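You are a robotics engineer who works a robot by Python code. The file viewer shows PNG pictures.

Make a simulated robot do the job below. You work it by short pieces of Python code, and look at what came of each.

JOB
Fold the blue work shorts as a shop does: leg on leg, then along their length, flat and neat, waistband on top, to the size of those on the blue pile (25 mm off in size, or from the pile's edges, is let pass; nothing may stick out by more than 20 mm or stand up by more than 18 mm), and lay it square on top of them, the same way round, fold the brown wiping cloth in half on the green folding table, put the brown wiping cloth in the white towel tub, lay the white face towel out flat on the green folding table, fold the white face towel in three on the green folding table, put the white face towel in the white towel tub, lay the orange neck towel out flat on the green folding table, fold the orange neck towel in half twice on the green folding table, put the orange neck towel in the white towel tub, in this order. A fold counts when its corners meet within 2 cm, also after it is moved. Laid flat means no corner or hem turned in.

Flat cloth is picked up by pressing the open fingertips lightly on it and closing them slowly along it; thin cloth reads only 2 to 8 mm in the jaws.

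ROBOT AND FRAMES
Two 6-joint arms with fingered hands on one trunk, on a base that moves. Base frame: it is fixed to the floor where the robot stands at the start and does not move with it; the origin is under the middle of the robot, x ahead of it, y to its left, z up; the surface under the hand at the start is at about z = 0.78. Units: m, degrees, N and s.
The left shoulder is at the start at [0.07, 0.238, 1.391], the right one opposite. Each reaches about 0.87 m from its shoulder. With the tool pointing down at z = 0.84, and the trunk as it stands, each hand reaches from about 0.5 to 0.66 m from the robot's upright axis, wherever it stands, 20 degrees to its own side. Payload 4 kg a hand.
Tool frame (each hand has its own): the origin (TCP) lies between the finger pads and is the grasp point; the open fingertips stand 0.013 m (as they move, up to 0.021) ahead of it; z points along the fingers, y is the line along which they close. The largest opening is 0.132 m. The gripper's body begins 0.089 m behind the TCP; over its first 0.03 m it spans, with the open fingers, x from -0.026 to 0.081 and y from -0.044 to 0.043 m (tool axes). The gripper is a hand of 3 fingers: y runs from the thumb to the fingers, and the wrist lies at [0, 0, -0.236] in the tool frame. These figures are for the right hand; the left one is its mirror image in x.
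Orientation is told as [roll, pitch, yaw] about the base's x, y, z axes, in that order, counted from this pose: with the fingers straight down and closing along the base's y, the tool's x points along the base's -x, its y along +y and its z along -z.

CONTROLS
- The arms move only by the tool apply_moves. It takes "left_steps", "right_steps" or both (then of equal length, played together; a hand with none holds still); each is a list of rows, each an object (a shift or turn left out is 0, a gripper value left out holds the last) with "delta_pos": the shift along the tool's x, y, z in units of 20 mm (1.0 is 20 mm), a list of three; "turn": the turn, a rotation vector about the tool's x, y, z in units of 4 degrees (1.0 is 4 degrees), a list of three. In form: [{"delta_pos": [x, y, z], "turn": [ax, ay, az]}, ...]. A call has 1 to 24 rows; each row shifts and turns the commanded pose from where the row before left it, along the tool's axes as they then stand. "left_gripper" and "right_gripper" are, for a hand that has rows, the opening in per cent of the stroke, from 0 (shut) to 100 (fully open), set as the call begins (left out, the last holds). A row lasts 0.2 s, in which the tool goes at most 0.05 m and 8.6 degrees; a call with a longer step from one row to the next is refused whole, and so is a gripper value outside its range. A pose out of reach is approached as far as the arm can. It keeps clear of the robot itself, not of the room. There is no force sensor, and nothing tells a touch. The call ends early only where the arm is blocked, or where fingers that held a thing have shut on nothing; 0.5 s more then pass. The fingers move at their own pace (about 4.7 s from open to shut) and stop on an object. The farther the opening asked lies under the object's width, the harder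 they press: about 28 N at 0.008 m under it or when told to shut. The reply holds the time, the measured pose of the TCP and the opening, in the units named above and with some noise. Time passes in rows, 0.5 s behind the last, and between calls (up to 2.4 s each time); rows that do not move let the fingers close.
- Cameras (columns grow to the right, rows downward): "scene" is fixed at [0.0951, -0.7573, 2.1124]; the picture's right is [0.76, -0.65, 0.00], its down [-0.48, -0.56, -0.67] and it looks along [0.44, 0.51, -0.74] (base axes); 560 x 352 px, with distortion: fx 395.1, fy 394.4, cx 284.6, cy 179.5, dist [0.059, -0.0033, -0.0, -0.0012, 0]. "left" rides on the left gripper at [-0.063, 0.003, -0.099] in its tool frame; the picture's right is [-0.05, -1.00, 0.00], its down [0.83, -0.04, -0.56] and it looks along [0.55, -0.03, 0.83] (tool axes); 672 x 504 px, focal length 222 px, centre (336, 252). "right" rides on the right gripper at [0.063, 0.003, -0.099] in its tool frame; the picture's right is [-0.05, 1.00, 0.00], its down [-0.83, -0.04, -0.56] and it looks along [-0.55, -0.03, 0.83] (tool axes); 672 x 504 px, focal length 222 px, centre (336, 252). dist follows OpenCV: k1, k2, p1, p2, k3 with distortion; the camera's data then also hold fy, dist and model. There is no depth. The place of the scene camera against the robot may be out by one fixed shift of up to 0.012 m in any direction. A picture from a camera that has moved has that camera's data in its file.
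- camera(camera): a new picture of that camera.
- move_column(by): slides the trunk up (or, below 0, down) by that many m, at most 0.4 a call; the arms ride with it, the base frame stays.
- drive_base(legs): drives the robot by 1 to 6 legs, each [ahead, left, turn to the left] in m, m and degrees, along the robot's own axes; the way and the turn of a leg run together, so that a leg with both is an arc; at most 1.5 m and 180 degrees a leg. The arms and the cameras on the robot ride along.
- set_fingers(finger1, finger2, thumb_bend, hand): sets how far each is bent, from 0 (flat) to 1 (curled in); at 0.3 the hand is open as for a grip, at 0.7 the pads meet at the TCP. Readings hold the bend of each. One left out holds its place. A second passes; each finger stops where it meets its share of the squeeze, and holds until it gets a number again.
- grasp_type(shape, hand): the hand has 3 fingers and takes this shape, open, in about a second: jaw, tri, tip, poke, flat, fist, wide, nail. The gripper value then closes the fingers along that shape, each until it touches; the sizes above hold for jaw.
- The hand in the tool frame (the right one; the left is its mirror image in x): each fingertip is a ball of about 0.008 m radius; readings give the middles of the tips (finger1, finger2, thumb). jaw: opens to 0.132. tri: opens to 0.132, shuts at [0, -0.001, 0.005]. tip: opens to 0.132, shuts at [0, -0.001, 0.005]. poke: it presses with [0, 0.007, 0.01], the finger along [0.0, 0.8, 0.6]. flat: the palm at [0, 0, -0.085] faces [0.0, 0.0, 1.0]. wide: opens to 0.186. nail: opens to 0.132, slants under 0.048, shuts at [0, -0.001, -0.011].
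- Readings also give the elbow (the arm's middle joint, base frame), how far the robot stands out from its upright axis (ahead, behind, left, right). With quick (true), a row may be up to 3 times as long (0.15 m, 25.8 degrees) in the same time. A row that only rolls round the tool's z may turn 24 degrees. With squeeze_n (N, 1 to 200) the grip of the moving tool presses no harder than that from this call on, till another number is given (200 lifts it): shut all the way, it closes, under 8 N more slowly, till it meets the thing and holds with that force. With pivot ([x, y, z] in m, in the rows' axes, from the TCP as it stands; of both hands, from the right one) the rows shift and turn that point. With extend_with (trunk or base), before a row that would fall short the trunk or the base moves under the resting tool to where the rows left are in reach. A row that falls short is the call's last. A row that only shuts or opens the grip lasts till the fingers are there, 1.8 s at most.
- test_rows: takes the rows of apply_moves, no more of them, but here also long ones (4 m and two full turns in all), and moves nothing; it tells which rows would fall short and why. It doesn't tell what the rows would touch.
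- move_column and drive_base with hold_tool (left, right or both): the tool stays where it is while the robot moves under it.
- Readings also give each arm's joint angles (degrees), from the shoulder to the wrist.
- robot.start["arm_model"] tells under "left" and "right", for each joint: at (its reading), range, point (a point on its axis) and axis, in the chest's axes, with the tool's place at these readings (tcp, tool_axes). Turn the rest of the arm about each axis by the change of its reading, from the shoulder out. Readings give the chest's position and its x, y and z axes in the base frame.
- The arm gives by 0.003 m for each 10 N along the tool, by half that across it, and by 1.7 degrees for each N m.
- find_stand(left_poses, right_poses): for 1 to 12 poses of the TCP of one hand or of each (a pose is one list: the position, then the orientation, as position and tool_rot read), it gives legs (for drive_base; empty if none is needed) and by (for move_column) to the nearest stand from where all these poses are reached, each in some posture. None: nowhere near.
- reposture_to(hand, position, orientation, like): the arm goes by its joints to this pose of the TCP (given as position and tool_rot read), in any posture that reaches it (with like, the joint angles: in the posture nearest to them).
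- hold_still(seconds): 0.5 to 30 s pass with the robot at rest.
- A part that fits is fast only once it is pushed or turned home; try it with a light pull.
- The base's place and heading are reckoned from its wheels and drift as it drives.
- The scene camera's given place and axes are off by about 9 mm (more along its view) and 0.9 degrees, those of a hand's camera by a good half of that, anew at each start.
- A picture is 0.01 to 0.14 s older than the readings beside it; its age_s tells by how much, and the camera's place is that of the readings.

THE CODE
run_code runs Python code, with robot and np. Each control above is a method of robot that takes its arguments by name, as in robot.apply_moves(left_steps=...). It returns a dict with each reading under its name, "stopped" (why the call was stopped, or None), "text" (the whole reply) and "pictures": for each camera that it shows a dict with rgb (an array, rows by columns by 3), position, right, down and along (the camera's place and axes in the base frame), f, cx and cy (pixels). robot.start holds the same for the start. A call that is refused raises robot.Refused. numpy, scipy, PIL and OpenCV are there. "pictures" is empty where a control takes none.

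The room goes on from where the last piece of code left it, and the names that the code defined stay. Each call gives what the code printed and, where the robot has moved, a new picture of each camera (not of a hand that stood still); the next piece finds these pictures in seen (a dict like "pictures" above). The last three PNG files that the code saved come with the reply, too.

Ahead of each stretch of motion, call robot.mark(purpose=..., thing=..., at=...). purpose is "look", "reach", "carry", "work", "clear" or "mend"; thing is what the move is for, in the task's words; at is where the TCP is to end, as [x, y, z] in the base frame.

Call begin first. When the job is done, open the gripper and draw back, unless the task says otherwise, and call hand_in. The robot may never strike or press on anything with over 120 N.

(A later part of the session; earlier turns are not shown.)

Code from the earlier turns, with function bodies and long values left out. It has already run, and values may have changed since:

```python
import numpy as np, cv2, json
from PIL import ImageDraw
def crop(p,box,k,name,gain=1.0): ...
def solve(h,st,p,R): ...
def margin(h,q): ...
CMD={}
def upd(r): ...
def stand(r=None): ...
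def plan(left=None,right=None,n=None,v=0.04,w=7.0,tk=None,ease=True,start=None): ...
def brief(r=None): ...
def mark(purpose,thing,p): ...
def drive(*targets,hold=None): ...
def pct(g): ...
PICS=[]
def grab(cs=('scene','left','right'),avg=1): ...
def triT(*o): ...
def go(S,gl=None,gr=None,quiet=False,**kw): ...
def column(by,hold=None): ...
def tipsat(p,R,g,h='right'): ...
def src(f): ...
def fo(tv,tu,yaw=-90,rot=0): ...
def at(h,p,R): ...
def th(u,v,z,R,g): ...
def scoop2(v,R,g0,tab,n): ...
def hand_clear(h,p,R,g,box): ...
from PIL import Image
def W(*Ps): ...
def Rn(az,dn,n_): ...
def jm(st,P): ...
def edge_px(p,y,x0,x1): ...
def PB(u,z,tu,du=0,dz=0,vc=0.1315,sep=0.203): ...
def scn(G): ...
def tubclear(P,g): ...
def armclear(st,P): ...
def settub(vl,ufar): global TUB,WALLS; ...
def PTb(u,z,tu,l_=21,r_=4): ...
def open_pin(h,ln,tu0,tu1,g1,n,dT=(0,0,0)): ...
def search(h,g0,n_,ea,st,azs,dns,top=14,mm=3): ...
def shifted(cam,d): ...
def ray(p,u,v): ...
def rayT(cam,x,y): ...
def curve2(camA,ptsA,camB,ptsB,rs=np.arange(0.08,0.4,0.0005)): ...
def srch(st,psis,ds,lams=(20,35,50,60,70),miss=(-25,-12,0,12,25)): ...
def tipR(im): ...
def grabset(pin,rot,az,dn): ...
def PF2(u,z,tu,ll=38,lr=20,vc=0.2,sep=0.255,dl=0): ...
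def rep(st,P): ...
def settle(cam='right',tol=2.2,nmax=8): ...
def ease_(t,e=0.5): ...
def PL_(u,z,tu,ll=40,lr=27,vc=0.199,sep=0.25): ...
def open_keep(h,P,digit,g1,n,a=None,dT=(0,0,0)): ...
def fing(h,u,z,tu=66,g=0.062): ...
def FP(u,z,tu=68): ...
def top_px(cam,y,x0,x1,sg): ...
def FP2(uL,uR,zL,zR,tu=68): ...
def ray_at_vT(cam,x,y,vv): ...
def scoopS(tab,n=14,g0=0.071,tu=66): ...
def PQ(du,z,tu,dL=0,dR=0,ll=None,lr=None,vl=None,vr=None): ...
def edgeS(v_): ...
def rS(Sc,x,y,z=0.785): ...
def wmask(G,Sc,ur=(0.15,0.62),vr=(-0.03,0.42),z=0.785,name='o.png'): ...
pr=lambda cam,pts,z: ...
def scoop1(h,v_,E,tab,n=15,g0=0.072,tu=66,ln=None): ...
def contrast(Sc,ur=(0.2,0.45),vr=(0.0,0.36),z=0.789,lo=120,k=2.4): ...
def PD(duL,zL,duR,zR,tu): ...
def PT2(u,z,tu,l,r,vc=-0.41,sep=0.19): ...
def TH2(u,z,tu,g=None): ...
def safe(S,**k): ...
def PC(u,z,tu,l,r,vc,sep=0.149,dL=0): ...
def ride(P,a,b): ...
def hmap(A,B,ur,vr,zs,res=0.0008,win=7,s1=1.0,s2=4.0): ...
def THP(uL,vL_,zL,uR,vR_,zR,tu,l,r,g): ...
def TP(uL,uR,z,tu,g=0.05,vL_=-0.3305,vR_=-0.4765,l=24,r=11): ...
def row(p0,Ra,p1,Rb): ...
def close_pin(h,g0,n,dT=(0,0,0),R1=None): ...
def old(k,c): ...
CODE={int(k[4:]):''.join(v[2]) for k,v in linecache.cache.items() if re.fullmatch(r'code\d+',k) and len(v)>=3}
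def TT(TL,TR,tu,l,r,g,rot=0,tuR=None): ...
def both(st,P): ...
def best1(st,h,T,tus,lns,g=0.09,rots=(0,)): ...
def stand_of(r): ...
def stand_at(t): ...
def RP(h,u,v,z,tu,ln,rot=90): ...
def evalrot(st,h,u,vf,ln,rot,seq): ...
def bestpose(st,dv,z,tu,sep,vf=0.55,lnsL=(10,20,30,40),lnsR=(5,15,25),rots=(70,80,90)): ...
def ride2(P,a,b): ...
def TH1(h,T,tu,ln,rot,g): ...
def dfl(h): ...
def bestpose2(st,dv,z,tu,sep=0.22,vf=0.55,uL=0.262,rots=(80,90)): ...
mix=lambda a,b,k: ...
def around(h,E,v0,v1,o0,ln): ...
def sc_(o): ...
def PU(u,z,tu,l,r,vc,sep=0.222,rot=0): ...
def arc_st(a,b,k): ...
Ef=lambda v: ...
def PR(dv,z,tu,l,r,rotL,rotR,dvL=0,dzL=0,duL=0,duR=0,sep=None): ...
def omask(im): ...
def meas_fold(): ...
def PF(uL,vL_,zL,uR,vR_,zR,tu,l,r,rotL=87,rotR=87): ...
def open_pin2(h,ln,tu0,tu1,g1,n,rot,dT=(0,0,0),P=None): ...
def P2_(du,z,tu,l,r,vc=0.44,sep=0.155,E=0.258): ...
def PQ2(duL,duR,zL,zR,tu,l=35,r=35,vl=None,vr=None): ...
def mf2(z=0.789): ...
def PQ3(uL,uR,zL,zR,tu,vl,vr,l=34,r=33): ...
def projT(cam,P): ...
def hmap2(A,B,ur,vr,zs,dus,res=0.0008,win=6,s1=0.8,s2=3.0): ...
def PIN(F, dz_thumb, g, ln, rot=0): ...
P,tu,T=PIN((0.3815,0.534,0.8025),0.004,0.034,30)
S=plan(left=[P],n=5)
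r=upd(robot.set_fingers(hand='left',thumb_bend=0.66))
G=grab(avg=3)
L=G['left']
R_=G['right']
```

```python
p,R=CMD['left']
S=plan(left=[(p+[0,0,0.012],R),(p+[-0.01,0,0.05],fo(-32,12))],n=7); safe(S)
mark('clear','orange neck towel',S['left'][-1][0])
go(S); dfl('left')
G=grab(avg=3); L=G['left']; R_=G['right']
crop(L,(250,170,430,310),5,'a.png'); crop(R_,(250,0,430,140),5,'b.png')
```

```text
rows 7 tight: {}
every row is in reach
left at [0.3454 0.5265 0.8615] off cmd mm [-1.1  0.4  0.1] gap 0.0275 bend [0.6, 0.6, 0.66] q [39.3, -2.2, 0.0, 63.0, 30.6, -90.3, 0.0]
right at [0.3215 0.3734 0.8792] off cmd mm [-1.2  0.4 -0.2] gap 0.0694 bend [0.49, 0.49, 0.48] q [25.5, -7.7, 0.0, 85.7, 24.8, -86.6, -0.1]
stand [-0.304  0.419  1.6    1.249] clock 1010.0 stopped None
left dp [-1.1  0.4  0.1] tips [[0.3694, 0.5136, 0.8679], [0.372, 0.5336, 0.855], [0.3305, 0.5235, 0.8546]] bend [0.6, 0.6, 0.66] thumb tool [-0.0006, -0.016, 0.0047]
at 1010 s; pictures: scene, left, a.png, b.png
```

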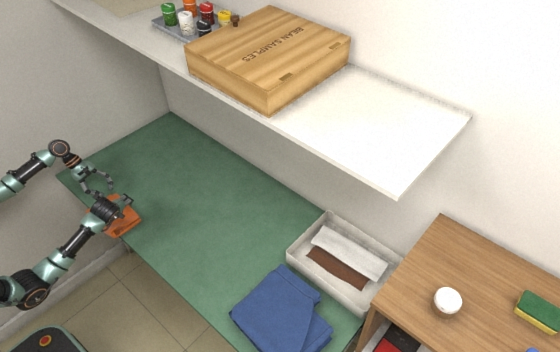

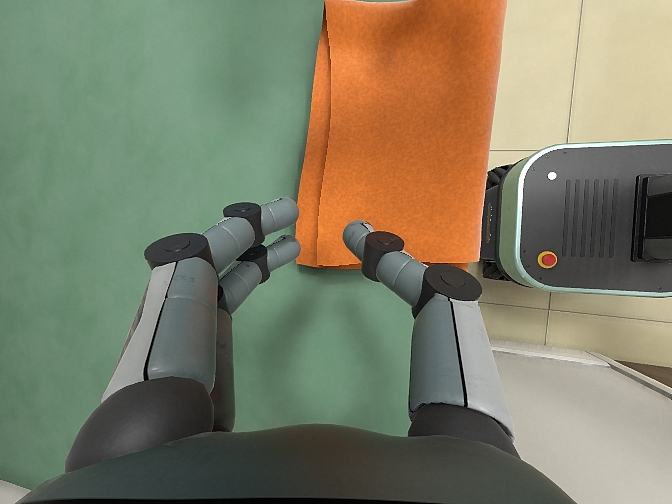

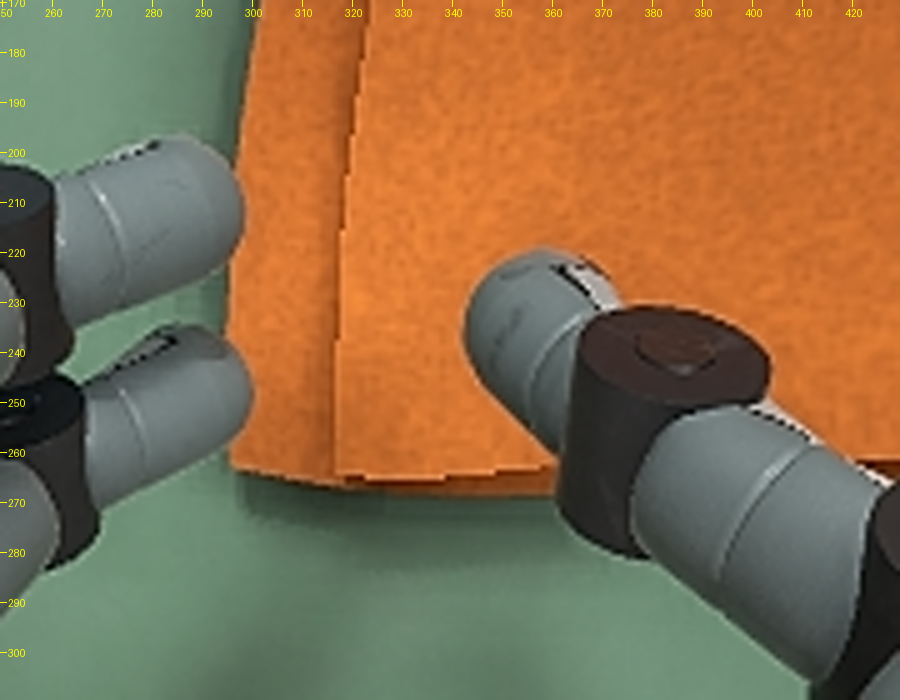

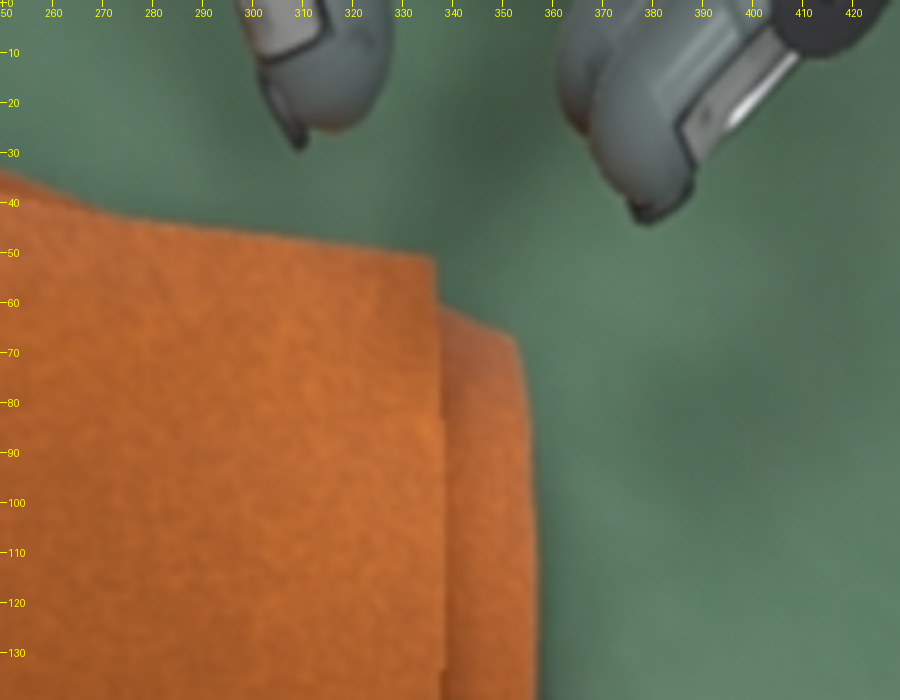

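```python
print('top',triT((L,316.3,264),(R_,336.3,51)))
print('inner',triT((L,295.3,262.5),(R_,352.3,67)))
crop(L,(400,200,520,320),7,'a.png',gain=1.2); crop(R_,(150,0,290,100),7,'b.png',gain=1.3)
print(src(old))
```

```text
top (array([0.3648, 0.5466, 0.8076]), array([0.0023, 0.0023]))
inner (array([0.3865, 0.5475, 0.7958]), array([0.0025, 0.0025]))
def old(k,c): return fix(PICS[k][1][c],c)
at 1010 s; pictures: a.png, b.png
```

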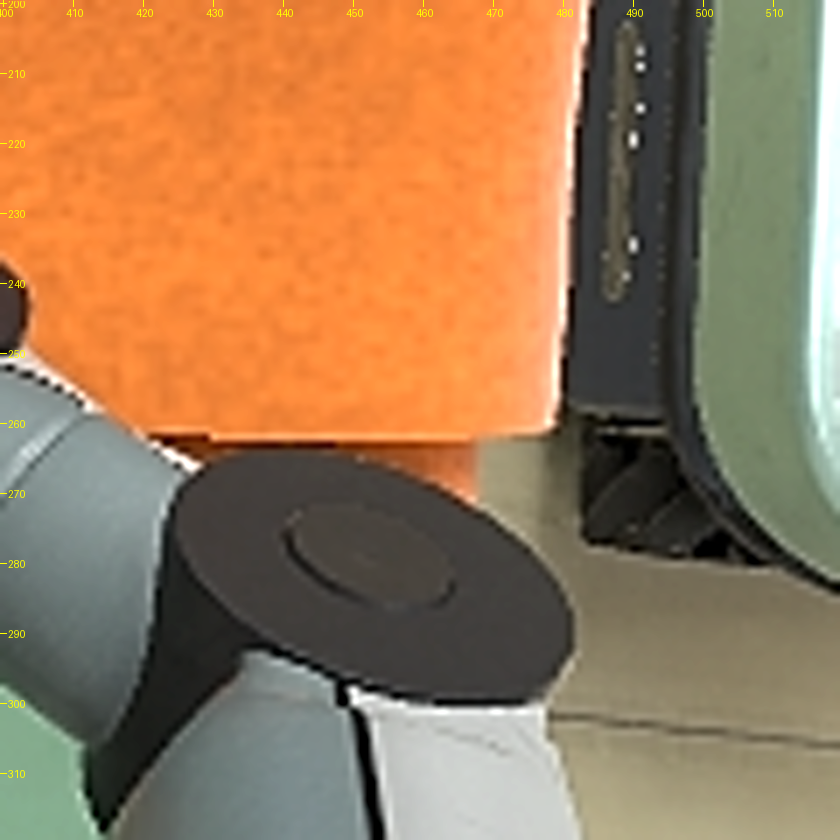

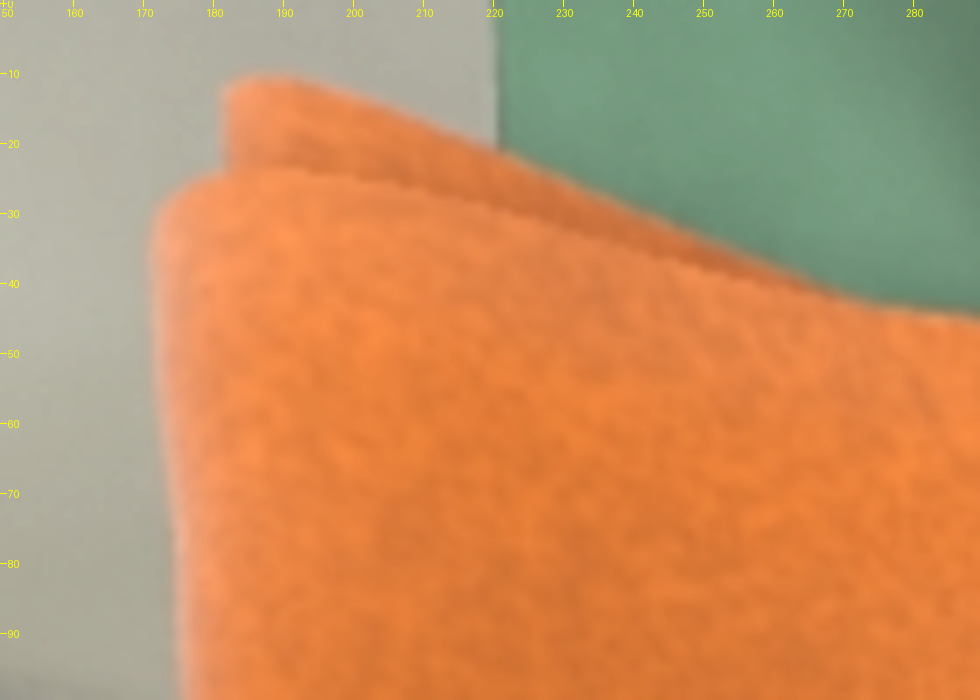

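```python
print([(k,round(PICS[k][0],1)) for k in range(len(PICS)-22,len(PICS))])
import linecache
ks=sorted(k for k in CODE) if isinstance(CODE,dict) else list(range(len(CODE)))
print(type(CODE),len(CODE),ks[-5:])
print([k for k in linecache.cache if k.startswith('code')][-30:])
```

```text
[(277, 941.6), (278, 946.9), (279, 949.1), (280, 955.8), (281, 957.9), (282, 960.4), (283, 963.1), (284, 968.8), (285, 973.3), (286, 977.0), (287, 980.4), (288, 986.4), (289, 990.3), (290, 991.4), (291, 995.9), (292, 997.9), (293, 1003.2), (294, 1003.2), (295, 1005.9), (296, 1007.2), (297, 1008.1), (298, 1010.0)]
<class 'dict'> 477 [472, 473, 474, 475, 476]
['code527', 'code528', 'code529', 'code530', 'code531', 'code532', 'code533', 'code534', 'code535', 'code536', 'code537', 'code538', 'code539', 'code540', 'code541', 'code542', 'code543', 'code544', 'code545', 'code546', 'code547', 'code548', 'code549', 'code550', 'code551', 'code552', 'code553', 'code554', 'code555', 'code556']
at 1010 s; pictures: none, as the robot has not moved
```

```python
ims=[]
for k in (284,285,287,288,289,290,291,292):
    if 'left' in PICS[k][1]:
        im=Image.fromarray(PICS[k][1]['left']['rgb']).crop((150,0,600,380)); ImageDraw.Draw(im).text((5,5),str(k),fill=(255,255,0)); ims.append(np.array(im))
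Image.fromarray(np.vstack([np.hstack(ims[:4]),np.hstack(ims[4:8])])).save('a.png')
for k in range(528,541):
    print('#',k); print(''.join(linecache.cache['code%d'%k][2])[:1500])
```

```text
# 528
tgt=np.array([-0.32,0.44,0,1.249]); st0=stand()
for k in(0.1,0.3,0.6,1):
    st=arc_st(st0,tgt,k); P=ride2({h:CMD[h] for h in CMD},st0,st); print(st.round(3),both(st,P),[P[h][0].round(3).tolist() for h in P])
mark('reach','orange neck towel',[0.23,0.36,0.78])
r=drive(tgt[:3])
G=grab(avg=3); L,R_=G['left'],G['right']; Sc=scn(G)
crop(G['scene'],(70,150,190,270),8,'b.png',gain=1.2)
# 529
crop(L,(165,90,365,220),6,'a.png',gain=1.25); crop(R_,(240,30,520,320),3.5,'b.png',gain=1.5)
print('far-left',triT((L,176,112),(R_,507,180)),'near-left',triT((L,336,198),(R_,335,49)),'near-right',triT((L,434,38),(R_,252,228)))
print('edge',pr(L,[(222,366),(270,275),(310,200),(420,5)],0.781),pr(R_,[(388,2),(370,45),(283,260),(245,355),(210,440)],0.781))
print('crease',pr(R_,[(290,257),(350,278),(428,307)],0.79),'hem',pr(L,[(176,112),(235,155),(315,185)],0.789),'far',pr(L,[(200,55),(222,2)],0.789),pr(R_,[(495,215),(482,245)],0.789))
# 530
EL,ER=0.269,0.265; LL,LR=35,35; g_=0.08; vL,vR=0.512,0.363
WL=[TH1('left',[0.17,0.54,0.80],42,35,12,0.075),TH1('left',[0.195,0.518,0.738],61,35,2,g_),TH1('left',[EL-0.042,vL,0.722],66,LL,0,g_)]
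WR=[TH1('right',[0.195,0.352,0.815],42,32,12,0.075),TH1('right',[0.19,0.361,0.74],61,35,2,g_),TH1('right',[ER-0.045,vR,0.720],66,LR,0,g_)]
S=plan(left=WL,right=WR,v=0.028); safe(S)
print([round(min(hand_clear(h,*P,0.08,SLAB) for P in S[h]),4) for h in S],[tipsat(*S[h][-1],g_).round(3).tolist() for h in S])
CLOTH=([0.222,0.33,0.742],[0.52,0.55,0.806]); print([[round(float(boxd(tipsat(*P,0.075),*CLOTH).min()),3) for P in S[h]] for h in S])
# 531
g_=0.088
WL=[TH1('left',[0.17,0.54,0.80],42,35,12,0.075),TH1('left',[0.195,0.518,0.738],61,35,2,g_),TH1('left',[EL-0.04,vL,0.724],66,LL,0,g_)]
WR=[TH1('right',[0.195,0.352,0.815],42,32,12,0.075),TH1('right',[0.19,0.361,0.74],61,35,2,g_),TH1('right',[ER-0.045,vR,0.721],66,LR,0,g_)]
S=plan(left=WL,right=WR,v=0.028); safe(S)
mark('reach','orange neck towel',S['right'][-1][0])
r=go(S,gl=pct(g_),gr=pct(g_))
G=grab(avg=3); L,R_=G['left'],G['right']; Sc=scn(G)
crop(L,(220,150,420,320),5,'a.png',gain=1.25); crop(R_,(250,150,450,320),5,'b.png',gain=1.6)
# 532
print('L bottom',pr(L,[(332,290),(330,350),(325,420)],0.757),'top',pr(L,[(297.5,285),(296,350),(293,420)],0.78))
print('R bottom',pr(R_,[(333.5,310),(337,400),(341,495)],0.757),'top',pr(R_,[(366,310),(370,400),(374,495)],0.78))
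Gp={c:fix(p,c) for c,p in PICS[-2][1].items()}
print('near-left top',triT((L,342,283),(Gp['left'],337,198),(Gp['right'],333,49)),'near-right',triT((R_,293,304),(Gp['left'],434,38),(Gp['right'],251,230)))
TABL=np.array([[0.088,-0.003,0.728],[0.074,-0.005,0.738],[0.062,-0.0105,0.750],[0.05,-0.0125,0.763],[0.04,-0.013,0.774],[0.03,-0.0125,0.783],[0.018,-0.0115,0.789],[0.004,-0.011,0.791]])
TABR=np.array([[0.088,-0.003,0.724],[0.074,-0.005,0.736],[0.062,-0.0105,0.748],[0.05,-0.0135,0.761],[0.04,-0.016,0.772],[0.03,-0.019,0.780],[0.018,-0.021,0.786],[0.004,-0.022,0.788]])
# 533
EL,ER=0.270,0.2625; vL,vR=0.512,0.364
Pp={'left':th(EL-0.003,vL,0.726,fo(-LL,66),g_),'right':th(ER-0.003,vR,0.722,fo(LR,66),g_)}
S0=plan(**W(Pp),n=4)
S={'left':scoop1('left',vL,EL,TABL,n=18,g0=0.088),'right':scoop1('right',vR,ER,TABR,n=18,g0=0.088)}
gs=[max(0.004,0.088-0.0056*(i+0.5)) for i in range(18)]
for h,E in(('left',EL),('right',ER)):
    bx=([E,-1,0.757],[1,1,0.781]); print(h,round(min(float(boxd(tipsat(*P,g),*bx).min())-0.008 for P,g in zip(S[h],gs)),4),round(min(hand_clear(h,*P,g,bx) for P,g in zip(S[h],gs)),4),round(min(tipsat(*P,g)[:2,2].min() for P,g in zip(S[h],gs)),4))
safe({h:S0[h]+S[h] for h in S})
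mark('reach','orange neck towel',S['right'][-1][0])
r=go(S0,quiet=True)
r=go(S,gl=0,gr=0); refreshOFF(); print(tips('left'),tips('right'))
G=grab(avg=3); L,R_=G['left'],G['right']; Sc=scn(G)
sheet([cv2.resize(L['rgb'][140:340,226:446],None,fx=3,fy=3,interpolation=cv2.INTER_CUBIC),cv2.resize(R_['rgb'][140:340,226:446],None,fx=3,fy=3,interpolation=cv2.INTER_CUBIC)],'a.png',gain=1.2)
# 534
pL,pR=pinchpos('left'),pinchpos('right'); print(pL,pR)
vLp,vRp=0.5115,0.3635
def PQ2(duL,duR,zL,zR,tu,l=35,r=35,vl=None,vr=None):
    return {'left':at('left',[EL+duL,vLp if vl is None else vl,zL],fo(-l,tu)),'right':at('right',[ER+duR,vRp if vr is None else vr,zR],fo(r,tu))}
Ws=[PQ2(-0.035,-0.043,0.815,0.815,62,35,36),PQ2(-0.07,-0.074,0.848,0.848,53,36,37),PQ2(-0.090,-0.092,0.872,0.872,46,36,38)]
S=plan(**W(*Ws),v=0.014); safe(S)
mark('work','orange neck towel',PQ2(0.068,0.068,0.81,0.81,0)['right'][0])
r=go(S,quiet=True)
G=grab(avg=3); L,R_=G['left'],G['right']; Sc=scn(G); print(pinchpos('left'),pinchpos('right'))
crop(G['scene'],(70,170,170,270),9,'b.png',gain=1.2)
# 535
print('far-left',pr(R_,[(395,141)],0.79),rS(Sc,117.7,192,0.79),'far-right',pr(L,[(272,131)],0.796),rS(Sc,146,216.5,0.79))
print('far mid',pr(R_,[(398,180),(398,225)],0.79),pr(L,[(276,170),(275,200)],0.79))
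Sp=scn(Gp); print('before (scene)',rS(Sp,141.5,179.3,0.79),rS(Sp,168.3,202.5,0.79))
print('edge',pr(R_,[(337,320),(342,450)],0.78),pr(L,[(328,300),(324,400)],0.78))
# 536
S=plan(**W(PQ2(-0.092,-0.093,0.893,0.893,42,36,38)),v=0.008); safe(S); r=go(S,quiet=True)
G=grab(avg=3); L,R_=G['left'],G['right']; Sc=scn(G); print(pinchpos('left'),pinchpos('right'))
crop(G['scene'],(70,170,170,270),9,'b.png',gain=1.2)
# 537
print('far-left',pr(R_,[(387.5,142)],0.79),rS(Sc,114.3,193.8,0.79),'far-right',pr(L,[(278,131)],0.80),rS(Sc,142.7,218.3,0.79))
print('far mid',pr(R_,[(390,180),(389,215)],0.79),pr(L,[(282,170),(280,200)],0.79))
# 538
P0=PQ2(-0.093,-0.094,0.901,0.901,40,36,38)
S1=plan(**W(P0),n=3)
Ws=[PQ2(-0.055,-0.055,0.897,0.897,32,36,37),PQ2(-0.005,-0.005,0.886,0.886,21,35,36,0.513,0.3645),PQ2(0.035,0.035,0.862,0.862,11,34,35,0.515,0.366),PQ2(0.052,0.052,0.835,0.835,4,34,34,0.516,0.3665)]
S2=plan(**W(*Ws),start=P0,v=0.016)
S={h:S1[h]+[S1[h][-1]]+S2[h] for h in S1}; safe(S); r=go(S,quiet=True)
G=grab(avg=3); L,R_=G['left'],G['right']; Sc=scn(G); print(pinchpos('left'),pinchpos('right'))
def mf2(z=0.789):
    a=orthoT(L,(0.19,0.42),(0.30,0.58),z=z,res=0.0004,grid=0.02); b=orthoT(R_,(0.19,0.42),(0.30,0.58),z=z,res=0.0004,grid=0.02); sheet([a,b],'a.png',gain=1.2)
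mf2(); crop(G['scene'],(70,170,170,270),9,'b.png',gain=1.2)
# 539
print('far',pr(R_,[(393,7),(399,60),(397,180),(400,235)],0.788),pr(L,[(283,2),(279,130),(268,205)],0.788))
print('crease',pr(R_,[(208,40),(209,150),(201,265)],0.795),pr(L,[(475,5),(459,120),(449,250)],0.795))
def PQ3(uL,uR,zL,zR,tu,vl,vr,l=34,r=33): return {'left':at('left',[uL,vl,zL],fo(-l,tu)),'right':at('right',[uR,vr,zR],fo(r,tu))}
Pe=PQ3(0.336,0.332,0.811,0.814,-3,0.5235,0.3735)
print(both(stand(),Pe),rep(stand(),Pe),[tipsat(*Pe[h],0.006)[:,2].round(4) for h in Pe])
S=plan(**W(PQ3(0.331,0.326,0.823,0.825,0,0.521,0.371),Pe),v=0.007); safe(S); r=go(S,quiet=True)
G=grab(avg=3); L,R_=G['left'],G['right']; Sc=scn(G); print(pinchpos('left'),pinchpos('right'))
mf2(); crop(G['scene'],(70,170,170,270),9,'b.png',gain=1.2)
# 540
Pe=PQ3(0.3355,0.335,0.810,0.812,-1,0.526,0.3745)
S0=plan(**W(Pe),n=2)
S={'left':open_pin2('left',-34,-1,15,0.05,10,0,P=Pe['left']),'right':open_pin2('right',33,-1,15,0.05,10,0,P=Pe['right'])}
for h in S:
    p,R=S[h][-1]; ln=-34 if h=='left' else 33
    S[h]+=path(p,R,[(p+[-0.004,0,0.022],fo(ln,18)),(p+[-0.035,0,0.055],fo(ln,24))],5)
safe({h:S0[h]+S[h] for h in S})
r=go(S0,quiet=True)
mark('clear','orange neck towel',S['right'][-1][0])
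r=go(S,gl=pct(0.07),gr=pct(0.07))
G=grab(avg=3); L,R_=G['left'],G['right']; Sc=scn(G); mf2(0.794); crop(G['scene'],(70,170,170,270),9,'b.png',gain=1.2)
at 1010 s; pictures: a.png
```

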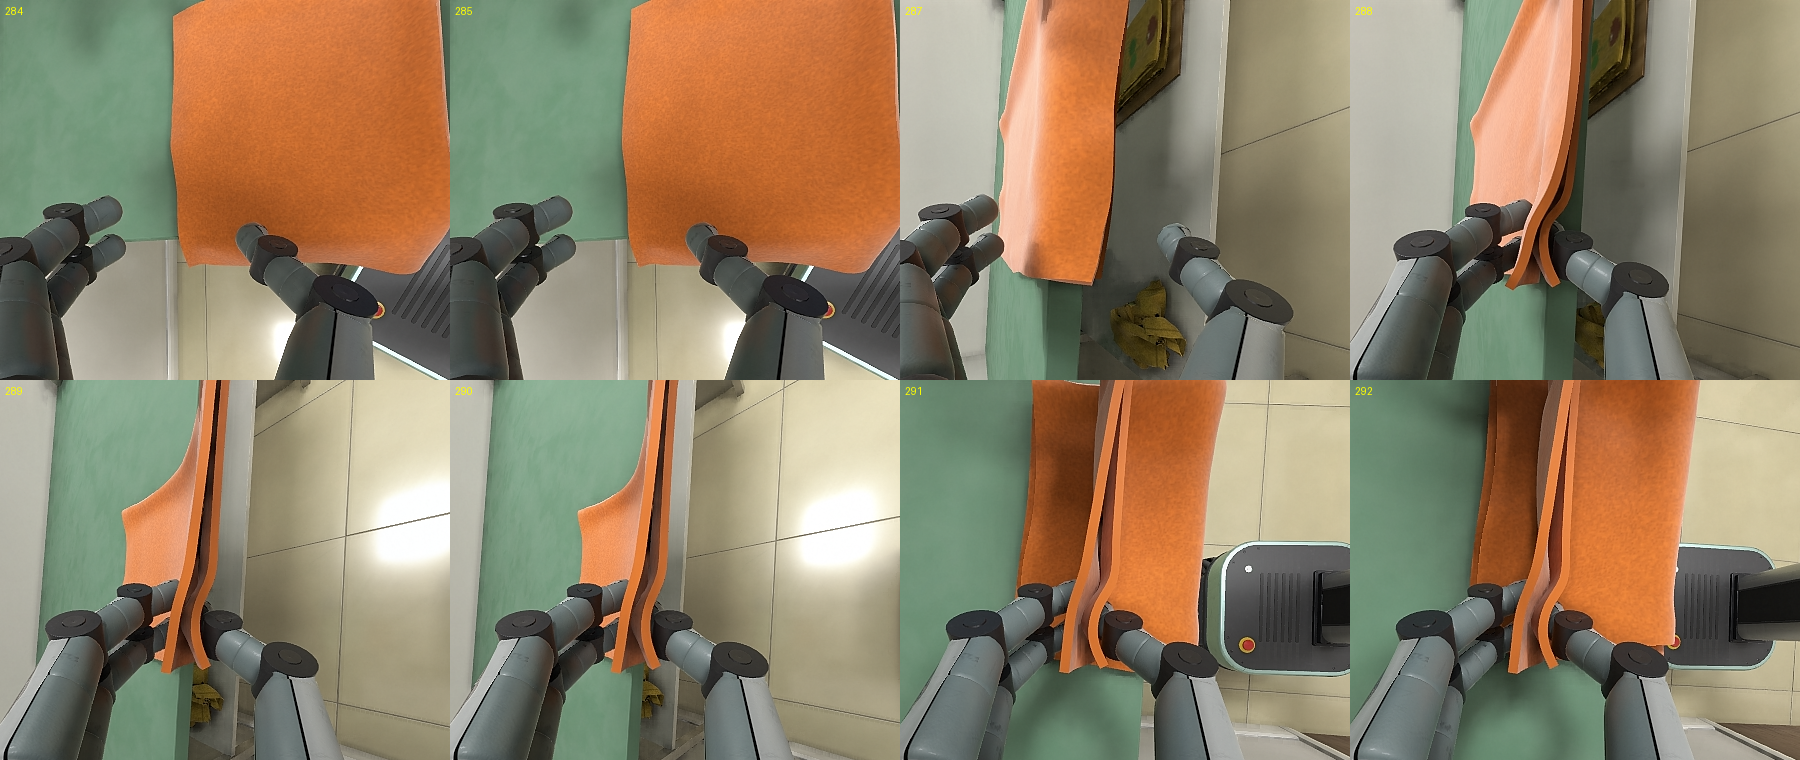

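```python
a=old(291,'right'); b=old(292,'right'); c=old(291,'left'); d=old(292,'left')
crop(a,(340,0,460,120),6,'a.png',gain=1.6); crop(b,(340,0,460,120),6,'b.png',gain=1.6); crop(d,(240,0,360,230),5,'c.png',gain=1.6)
```

```text
at 1010 s; pictures: a.png, b.png, c.png
```

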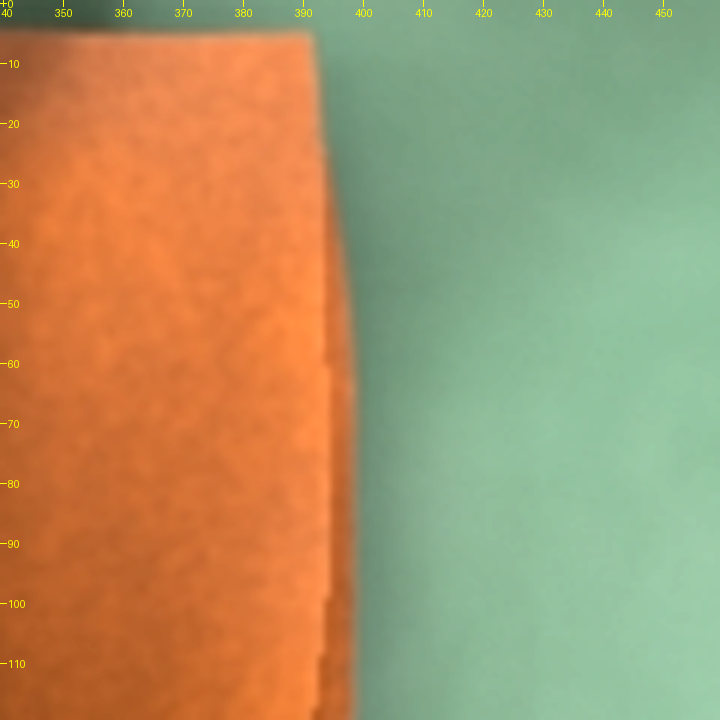

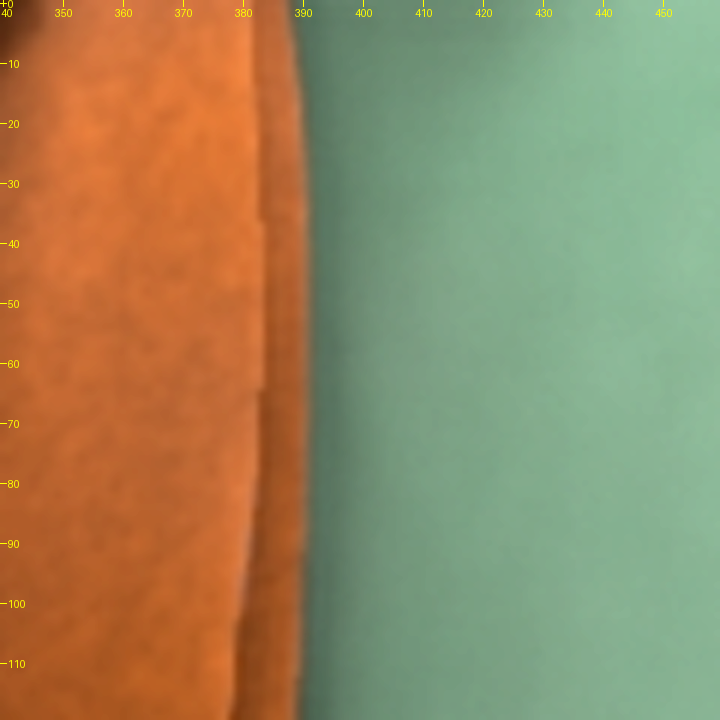

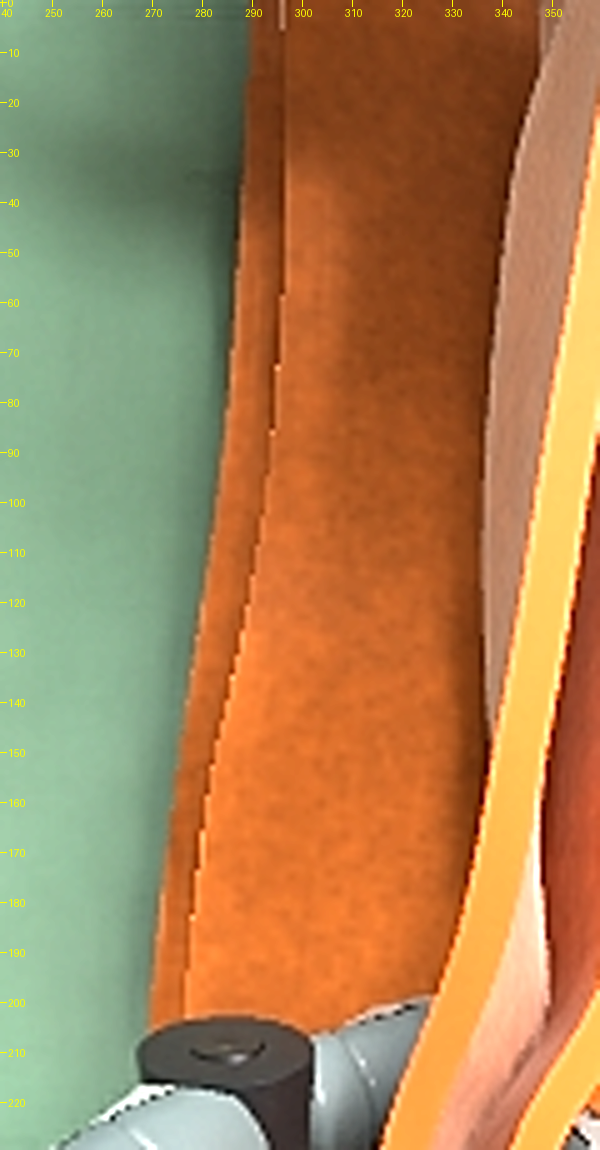

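```python
print('R291 B',pr(a,[(391.5,5.5),(393.5,35),(394.5,80)],0.792),'A',pr(a,[(394,25),(398,55),(399,90)],0.786))
print('R292 B',pr(b,[(381,2),(383,50),(378.5,110)],0.792),'A',pr(b,[(387.5,2),(391,50),(389,110)],0.786))
print('L292 B',pr(d,[(276,200),(284,140),(295,70),(296,10)],0.792),'A',pr(d,[(269,200),(277,140),(286,70),(289,10)],0.786))
print('now L: C',pr(L,[(295.3,262.5),(297,205),(303,160),(312,90),(320,30)],0.798),'D',pr(L,[(316.3,264),(319,205),(325,160),(331,90),(329,30)],0.804))
print('now R: C',pr(R_,[(352.3,67),(356,100),(357,135)],0.798),'D',pr(R_,[(336.3,51),(338,100),(338,135)],0.804))
```

```text
R291 B [[0.372, 0.546], [0.372, 0.524], [0.371, 0.49]] A [[0.375, 0.537], [0.377, 0.514], [0.376, 0.487]]
R292 B [[0.372, 0.523], [0.372, 0.494], [0.367, 0.458]] A [[0.377, 0.529], [0.377, 0.499], [0.374, 0.461]]
L292 B [[0.375, 0.501], [0.372, 0.463], [0.367, 0.418], [0.368, 0.38]] A [[0.381, 0.5], [0.377, 0.46], [0.374, 0.414], [0.374, 0.374]]
now L: C [[0.388, 0.547], [0.389, 0.498], [0.385, 0.46], [0.38, 0.403], [0.376, 0.355]] D [[0.368, 0.546], [0.368, 0.499], [0.365, 0.463], [0.363, 0.408], [0.367, 0.362]]
now R: C [[0.383, 0.545], [0.385, 0.515], [0.384, 0.482]] D [[0.364, 0.55], [0.363, 0.507], [0.362, 0.476]]
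at 1010 s; pictures: none, as the robot has not moved
```

```python
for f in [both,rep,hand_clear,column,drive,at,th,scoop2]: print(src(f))
st0=stand(); print(st0)
TIP=np.array([[0.012,0.0245,0.005],[-0.012,0.0245,0.005],[0,-0.075,0.004]])
def WG(F,tu,ln,rot=0,tp=None):
    tp=TIP if tp is None else tp
    R=fo(-ln,tu,rot=rot); t=np.array([R@x for x in tp]); m=t[:2].mean(0); m[2]=t[:2,2].min()
    p=np.array(F,float)-m; return (p,R)
for tr in (1.249,1.2,1.16,1.12):
  for du in (0,0.04):
    st=st0.copy(); st[3]=tr; st[0]+=du
    out=[]
    for tu,ln in((-18,0),(-18,10),(-12,5)):
        P=WG((0.405,0.522,0.79),tu,ln); q=solve('left',st,*P)
        out.append(None if q is None else (round(float(q[3])),round(float(margin('left',q)[:6].min()))))
    Pp={'left':th(0.270-0.04,0.52,0.724,fo(-35,66),0.088),'right':th(0.2625-0.04,0.37,0.722,fo(35,66),0.088)}
    print(tr,du,out,both(st,Pp))
```

```text
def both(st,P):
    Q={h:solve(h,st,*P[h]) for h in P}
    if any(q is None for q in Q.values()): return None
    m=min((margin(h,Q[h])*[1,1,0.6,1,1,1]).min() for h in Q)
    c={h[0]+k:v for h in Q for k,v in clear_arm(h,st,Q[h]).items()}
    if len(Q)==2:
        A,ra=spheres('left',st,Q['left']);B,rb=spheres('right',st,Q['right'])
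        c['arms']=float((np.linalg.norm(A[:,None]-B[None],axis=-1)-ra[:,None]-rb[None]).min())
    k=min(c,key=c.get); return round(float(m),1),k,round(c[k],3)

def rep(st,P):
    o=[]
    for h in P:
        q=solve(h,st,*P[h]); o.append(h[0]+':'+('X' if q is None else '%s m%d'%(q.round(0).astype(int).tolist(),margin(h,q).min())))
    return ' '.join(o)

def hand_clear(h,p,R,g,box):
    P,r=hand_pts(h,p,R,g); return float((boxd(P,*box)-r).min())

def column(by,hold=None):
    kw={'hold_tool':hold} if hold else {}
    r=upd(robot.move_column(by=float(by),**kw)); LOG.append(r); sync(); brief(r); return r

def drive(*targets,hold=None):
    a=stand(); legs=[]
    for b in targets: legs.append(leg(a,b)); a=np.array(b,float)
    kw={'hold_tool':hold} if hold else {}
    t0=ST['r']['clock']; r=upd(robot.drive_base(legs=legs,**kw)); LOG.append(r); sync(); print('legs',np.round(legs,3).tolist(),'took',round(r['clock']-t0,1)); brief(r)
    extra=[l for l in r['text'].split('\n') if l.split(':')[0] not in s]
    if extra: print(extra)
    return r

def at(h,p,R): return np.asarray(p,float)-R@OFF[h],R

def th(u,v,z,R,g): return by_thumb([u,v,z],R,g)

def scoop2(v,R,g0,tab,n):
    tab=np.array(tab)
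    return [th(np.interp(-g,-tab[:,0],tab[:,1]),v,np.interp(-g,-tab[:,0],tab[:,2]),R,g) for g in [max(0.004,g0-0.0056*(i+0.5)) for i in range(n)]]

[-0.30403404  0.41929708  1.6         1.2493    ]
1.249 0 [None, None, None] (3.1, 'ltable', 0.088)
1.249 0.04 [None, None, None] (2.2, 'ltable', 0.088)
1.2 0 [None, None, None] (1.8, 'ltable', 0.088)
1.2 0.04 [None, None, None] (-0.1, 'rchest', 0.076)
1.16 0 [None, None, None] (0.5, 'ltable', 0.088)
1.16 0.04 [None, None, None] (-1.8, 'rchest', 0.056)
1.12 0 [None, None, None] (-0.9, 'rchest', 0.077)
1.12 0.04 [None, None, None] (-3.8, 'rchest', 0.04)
at 1010 s; pictures: none, as the robot has not moved
```

```python
print([(j['range']) for j in robot.start['arm_model']['left']['joints']] if 'joints' in robot.start['arm_model']['left'] else robot.start['arm_model']['left'])
for tr in (1.35,1.3,1.249,1.2):
  for du in (0,0.04,0.08,0.12,0.16):
    st=st0.copy(); st[3]=tr; st[0]+=du
    out=[]
    for tu,ln in((-18,0),(-10,0),(-3,0),(5,0)):
        P=WG((0.405,0.522,0.79),tu,ln); q=solve('left',st,*P)
        out.append(None if q is None else (round(float(q[2])),round(float(q[4])),round(float(margin('left',q)[:6].min()))))
    print(tr,du,out)
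```

```text
{'at': [12.33, 24.82, 0.0, 104.6, 27.11, -115.23, 96.7], 'range': [[-66.0, 170.0], [-23.0, 147.0], [0.0, 0.0], [2.0, 144.0], [-164.0, 164.0], [-115.0, 115.0], [-172.0, 172.0]], 'point': [[0.0662, 0.1669, 0.0007], [0.0662, 0.2367, 0.0008], [0.0851, 0.2772, -0.0844], [0.1583, 0.3715, -0.2767], [0.2617, 0.373, -0.2571], [0.4538, 0.3502, -0.1643], [0.4542, 0.3501, -0.2193]], 'axis': [[0.0, -1.0, -0.0007], [0.9764, -0.0001, 0.2162], [0.0, 0.0, 0.0], [0.0908, -0.9073, -0.4105], [-0.8954, 0.1061, -0.4324], [-0.1179, -0.993, 0.0005], [-0.0067, 0.0013, 1.0]], 'slides': [False, False, False, False, False, False, False], 'tcp': [0.4554, 0.3499, -0.4007], 'tool_axes': [[-1.0, 0.0012, -0.0067], [0.0012, 1.0, -0.0013], [0.0067, -0.0013, -1.0]]}
1.35 0 [None, None, None, None]
1.35 0.04 [None, None, None, None]
1.35 0.08 [None, None, None, (32, -70, 2)]
1.35 0.12 [None, None, (38, -81, 0), (53, -78, -4)]
1.35 0.16 [None, (44, -90, -1), (57, -88, -5), (67, -82, -9)]
1.3 0 [None, None, None, None]
1.3 0.04 [None, None, None, (15, -67, 1)]
1.3 0.08 [None, None, (29, -82, 4), (49, -82, -1)]
1.3 0.12 [None, (37, -93, 2), (53, -92, -2), (65, -88, -6)]
1.3 0.16 [(40, -101, 1), (57, -100, -3), (67, -97, -7), (77, -91, -11)]
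1.249 0 [None, None, None, None]
1.249 0.04 [None, None, None, (40, -84, 3)]
1.249 0.08 [None, (16, -88, 2), (45, -94, 2), (59, -92, -3)]
1.249 0.12 [(25, -100, 5), (50, -103, 0), (62, -101, -3), (73, -96, -8)]
1.249 0.16 [(52, -112, 0), (66, -109, -5), (75, -105, -9), (84, -99, -13)]
1.2 0 [None, None, None, None]
1.2 0.04 [None, None, (26, -91, 6), (49, -93, 2)]
1.2 0.08 [None, (36, -102, 4), (53, -103, 1), (66, -100, -3)]
1.2 0.12 [(40, -111, 4), (58, -112, -1), (69, -109, -4), (79, -104, -9)]
1.2 0.16 [(60, -120, -5), (72, -117, -6), (81, -113, -10), (90, -106, -15)]
at 1010 s; pictures: none, as the robot has not moved
```

```python
def WG2(F,tu,ln,yaw,tp=None):
    tp=TIP if tp is None else tp
    R=fo(-ln,tu,yaw=yaw); t=np.array([R@x for x in tp]); i=int(np.argmin(t[:2,2]))
    p=np.array(F,float)-t[i]; return (p,R),(p+t)
for yaw in (-90,-70,-50,-30,0):
  for ln in (20,30,40):
    for tu in (-10,-5,0,5,10):
        P,T=WG2((0.402,0.53,0.789),tu,ln,yaw); q=solve('left',st0,*P)
        if q is not None and T[2,2]>0.805: print(yaw,ln,tu,q.round(0),round(float(margin('left',q)[:6].min())),T.round(3).tolist())
```

```text
at 1010 s; pictures: none, as the robot has not moved
```

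```python
for tr,du in ((1.249,0),(1.16,0),(1.2,0.04),(1.249,0.06),(1.2,0.08),(1.249,0.12)):
  st=st0.copy(); st[3]=tr; st[0]+=du; print('--',tr,du)
  for yaw in (-90,-60,-30,0):
    for ln in (30,):
      for tu in (-20,-15,-10,-5,0,5,10,15,20):
        P,T=WG2((0.402,0.53,0.789),tu,ln,yaw); q=solve('left',st,*P)
        if q is not None and q[2]>15 and margin('left',q)[:6].min()>2 and T[2,2]>0.805:
            print(yaw,ln,tu,q.round(0),round(float(margin('left',q)[:6].min())),T.round(3).tolist()); break
```

```text
-- 1.249 0
-30 30 15 [ 55.  -4.  24.  30. -66.  49.] 10 [[0.402, 0.53, 0.789], [0.421, 0.52, 0.8], [0.352, 0.451, 0.824]]
0 30 20 [ 52.  -4.  29.  30. -64.  77.] 15 [[0.402, 0.53, 0.789], [0.425, 0.53, 0.797], [0.396, 0.444, 0.841]]
-- 1.16 0
-60 30 5 [ 60.  -4.  31.  28. -86.  30.] 16 [[0.402, 0.53, 0.789], [0.413, 0.512, 0.8], [0.319, 0.478, 0.813]]
-30 30 10 [ 58.  -5.  36.  27. -84.  59.] 15 [[0.402, 0.53, 0.789], [0.421, 0.52, 0.799], [0.355, 0.451, 0.828]]
0 30 10 [ 65.  -4.  21.  29. -78.  85.] 7 [[0.402, 0.53, 0.789], [0.426, 0.53, 0.793], [0.405, 0.444, 0.841]]
-- 1.2 0.04
-60 30 -5 [ 63.  -4.  18.  28. -86.  30.] 4 [[0.402, 0.53, 0.789], [0.415, 0.512, 0.798], [0.325, 0.478, 0.827]]
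-30 30 0 [ 58.  -4.  28.  28. -86.  60.] 14 [[0.402, 0.53, 0.789], [0.423, 0.52, 0.795], [0.363, 0.451, 0.836]]
0 30 5 [ 56.  -4.  33.  28. -84.  89.] 15 [[0.402, 0.53, 0.789], [0.426, 0.53, 0.791], [0.41, 0.444, 0.84]]
-- 1.249 0.06
-60 30 -5 [ 56.  -4.  23.  28. -84.  29.] 9 [[0.402, 0.53, 0.789], [0.415, 0.512, 0.798], [0.325, 0.478, 0.827]]
-30 30 0 [ 52.  -4.  30.  28. -83.  58.] 14 [[0.402, 0.53, 0.789], [0.423, 0.52, 0.795], [0.363, 0.451, 0.836]]
0 30 -5 [ 60.  -4.  16.  29. -81.  88.] 2 [[0.378, 0.53, 0.791], [0.402, 0.53, 0.789], [0.394, 0.444, 0.84]]
-- 1.2 0.08
-90 30 -15 [  56.   -3.   32.   29. -100.    8.] 15 [[0.402, 0.53, 0.789], [0.405, 0.509, 0.801], [0.308, 0.52, 0.821]]
-60 30 -15 [ 62.  -4.  19.  29. -95.  35.] 5 [[0.402, 0.53, 0.789], [0.416, 0.512, 0.796], [0.333, 0.478, 0.84]]
-30 30 -10 [ 58.  -4.  29.  28. -95.  65.] 15 [[0.402, 0.53, 0.789], [0.424, 0.52, 0.791], [0.371, 0.451, 0.842]]
0 30 -10 [ 53.  -4.  38.  28. -99.  97.] 15 [[0.378, 0.53, 0.793], [0.402, 0.53, 0.789], [0.399, 0.444, 0.841]]
-- 1.249 0.12
-90 30 -20 [  50.   -3.   33.   29. -101.    8.] 14 [[0.402, 0.53, 0.789], [0.406, 0.509, 0.8], [0.311, 0.52, 0.829]]
-60 30 -20 [ 56.  -4.  22.  29. -96.  36.] 8 [[0.402, 0.53, 0.789], [0.417, 0.512, 0.795], [0.337, 0.478, 0.845]]
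-30 30 -20 [  51.   -3.   32.   29. -100.   68.] 15 [[0.38, 0.54, 0.79], [0.402, 0.53, 0.789], [0.359, 0.461, 0.848]]
0 30 -15 [ 47.  -4.  39.  28. -99.  97.] 13 [[0.379, 0.53, 0.795], [0.402, 0.53, 0.789], [0.404, 0.444, 0.841]]
at 1010 s; pictures: none, as the robot has not moved
```

```python
g_=0.024
def TT(uL,uR,zL,zR,tu=16,vl=0.530,vr=0.392,l=35,r=37,g=None):
    g=g_ if g is None else g
    return {'left':TH1('left',[uL,vl,zL],tu,l,0,g),'right':TH1('right',[uR,vr,zR],tu,r,0,g)}
for P in (TT(0.378,0.370,0.8035,0.804),TT(0.342,0.338,0.8035,0.804),TT(0.376,0.370,0.798,0.815),TT(0.31,0.31,0.807,0.807)):
    print(both(stand(),P),rep(stand(),P),tipsat(*P['left'],g_).round(3).tolist())
print('R cam: C',pr(R_,[(354,235),(353,250)],0.798),'D',pr(R_,[(340,235),(344,255)],0.803))
crop(R_,(280,180,400,300),7,'a.png',gain=1.3)
```

```text
(3.2, 'lleftwall', 0.107) l:[57, -1, 19, 39, -67, -19] m5 r:[48, -5, 36, 35, -69, -9] m13 [[0.419, 0.539, 0.807], [0.415, 0.52, 0.82], [0.378, 0.53, 0.804]]
(9.7, 'lleftwall', 0.109) l:[41, -1, 49, 36, -78, -10] m15 r:[38, -5, 53, 33, -75, -5] m9 [[0.383, 0.539, 0.807], [0.379, 0.52, 0.82], [0.342, 0.53, 0.804]]
(2.7, 'lleftwall', 0.107) l:[57, -1, 18, 39, -66, -20] m4 r:[47, -5, 39, 34, -71, -8] m12 [[0.417, 0.539, 0.802], [0.413, 0.52, 0.815], [0.376, 0.53, 0.798]]
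(7.2, 'lleftwall', 0.109) l:[33, -1, 63, 35, -83, -7] m13 r:[31, -6, 65, 31, -80, -3] m7 [[0.351, 0.539, 0.811], [0.347, 0.52, 0.824], [0.31, 0.53, 0.807]]
R cam: C [[0.376, 0.387], [0.374, 0.373]] D [[0.359, 0.387], [0.362, 0.369]]
at 1010 s; pictures: a.png
```

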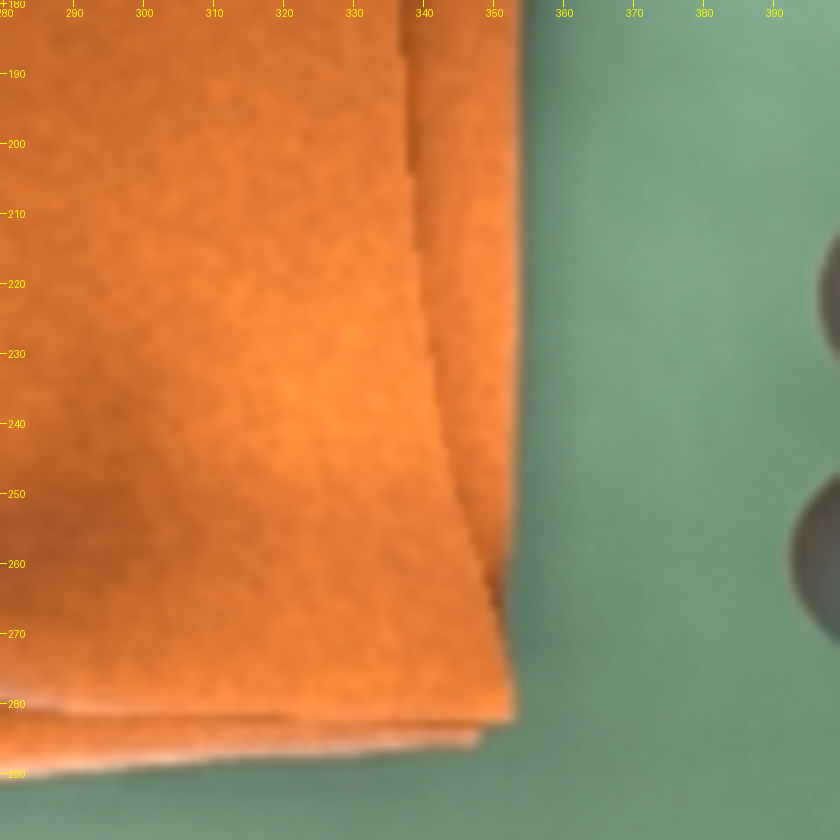

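```python
P=TT(0.3785,0.368,0.812,0.812,tu=22,vr=0.394)
print(both(stand(),P),rep(stand(),P),tipsat(*P['left'],g_).round(3).tolist())
Pm=TT(0.372,0.36,0.832,0.832,tu=22,vr=0.392)
S=plan(**W(Pm,P),n=9); safe(S)
mark('mend','orange neck towel: corners 2 cm apart',S['left'][-1][0])
go(S,gl=pct(g_),gr=pct(g_)); dfl('left'); dfl('right')
G=grab(avg=3); L=G['left']; R_=G['right']
crop(L,(290,170,450,310),5,'a.png'); crop(R_,(230,170,390,310),5,'b.png',gain=1.2)
```

```text
(10.4, 'lleftwall', 0.108) l:[46, -1, 40, 38, -70, -16] m16 r:[40, -5, 49, 34, -69, -9] m10 [[0.418, 0.539, 0.82], [0.413, 0.52, 0.833], [0.378, 0.53, 0.812]]
rows 9 tight: {'right j2': (4.726, 0)}
every row is in reach
left at [0.395  0.5326 0.8231] off cmd mm [-1.3  0.3  0.4] gap 0.0224 bend [0.63, 0.63, 0.63] q [44.3, -0.3, 0.0, 44.4, 37.7, -71.9, -14.9]
right at [0.3855 0.3922 0.8226] off cmd mm [-0.3  0.6 -0. ] gap 0.0237 bend [0.63, 0.63, 0.62] q [39.6, -5.7, 0.0, 51.5, 33.2, -70.3, -9.3]
stand [-0.304  0.419  1.6    1.249] clock 1012.2 stopped None
left dp [-1.3  0.3  0.4] tips [[0.4123, 0.5196, 0.8326], [0.4171, 0.5391, 0.8195], [0.3767, 0.5304, 0.8128]] bend [0.63, 0.63, 0.63] thumb tool [-0.0002, -0.0208, 0.0035]
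right dp [-0.3  0.6 -0. ] tips [[0.403, 0.4045, 0.8331], [0.4074, 0.386, 0.8198], [0.3672, 0.3944, 0.8119]] bend [0.63, 0.63, 0.62] thumb tool [0.0, -0.021, 0.0037]
at 1012 s; pictures: scene, right, left, a.png, b.png
```

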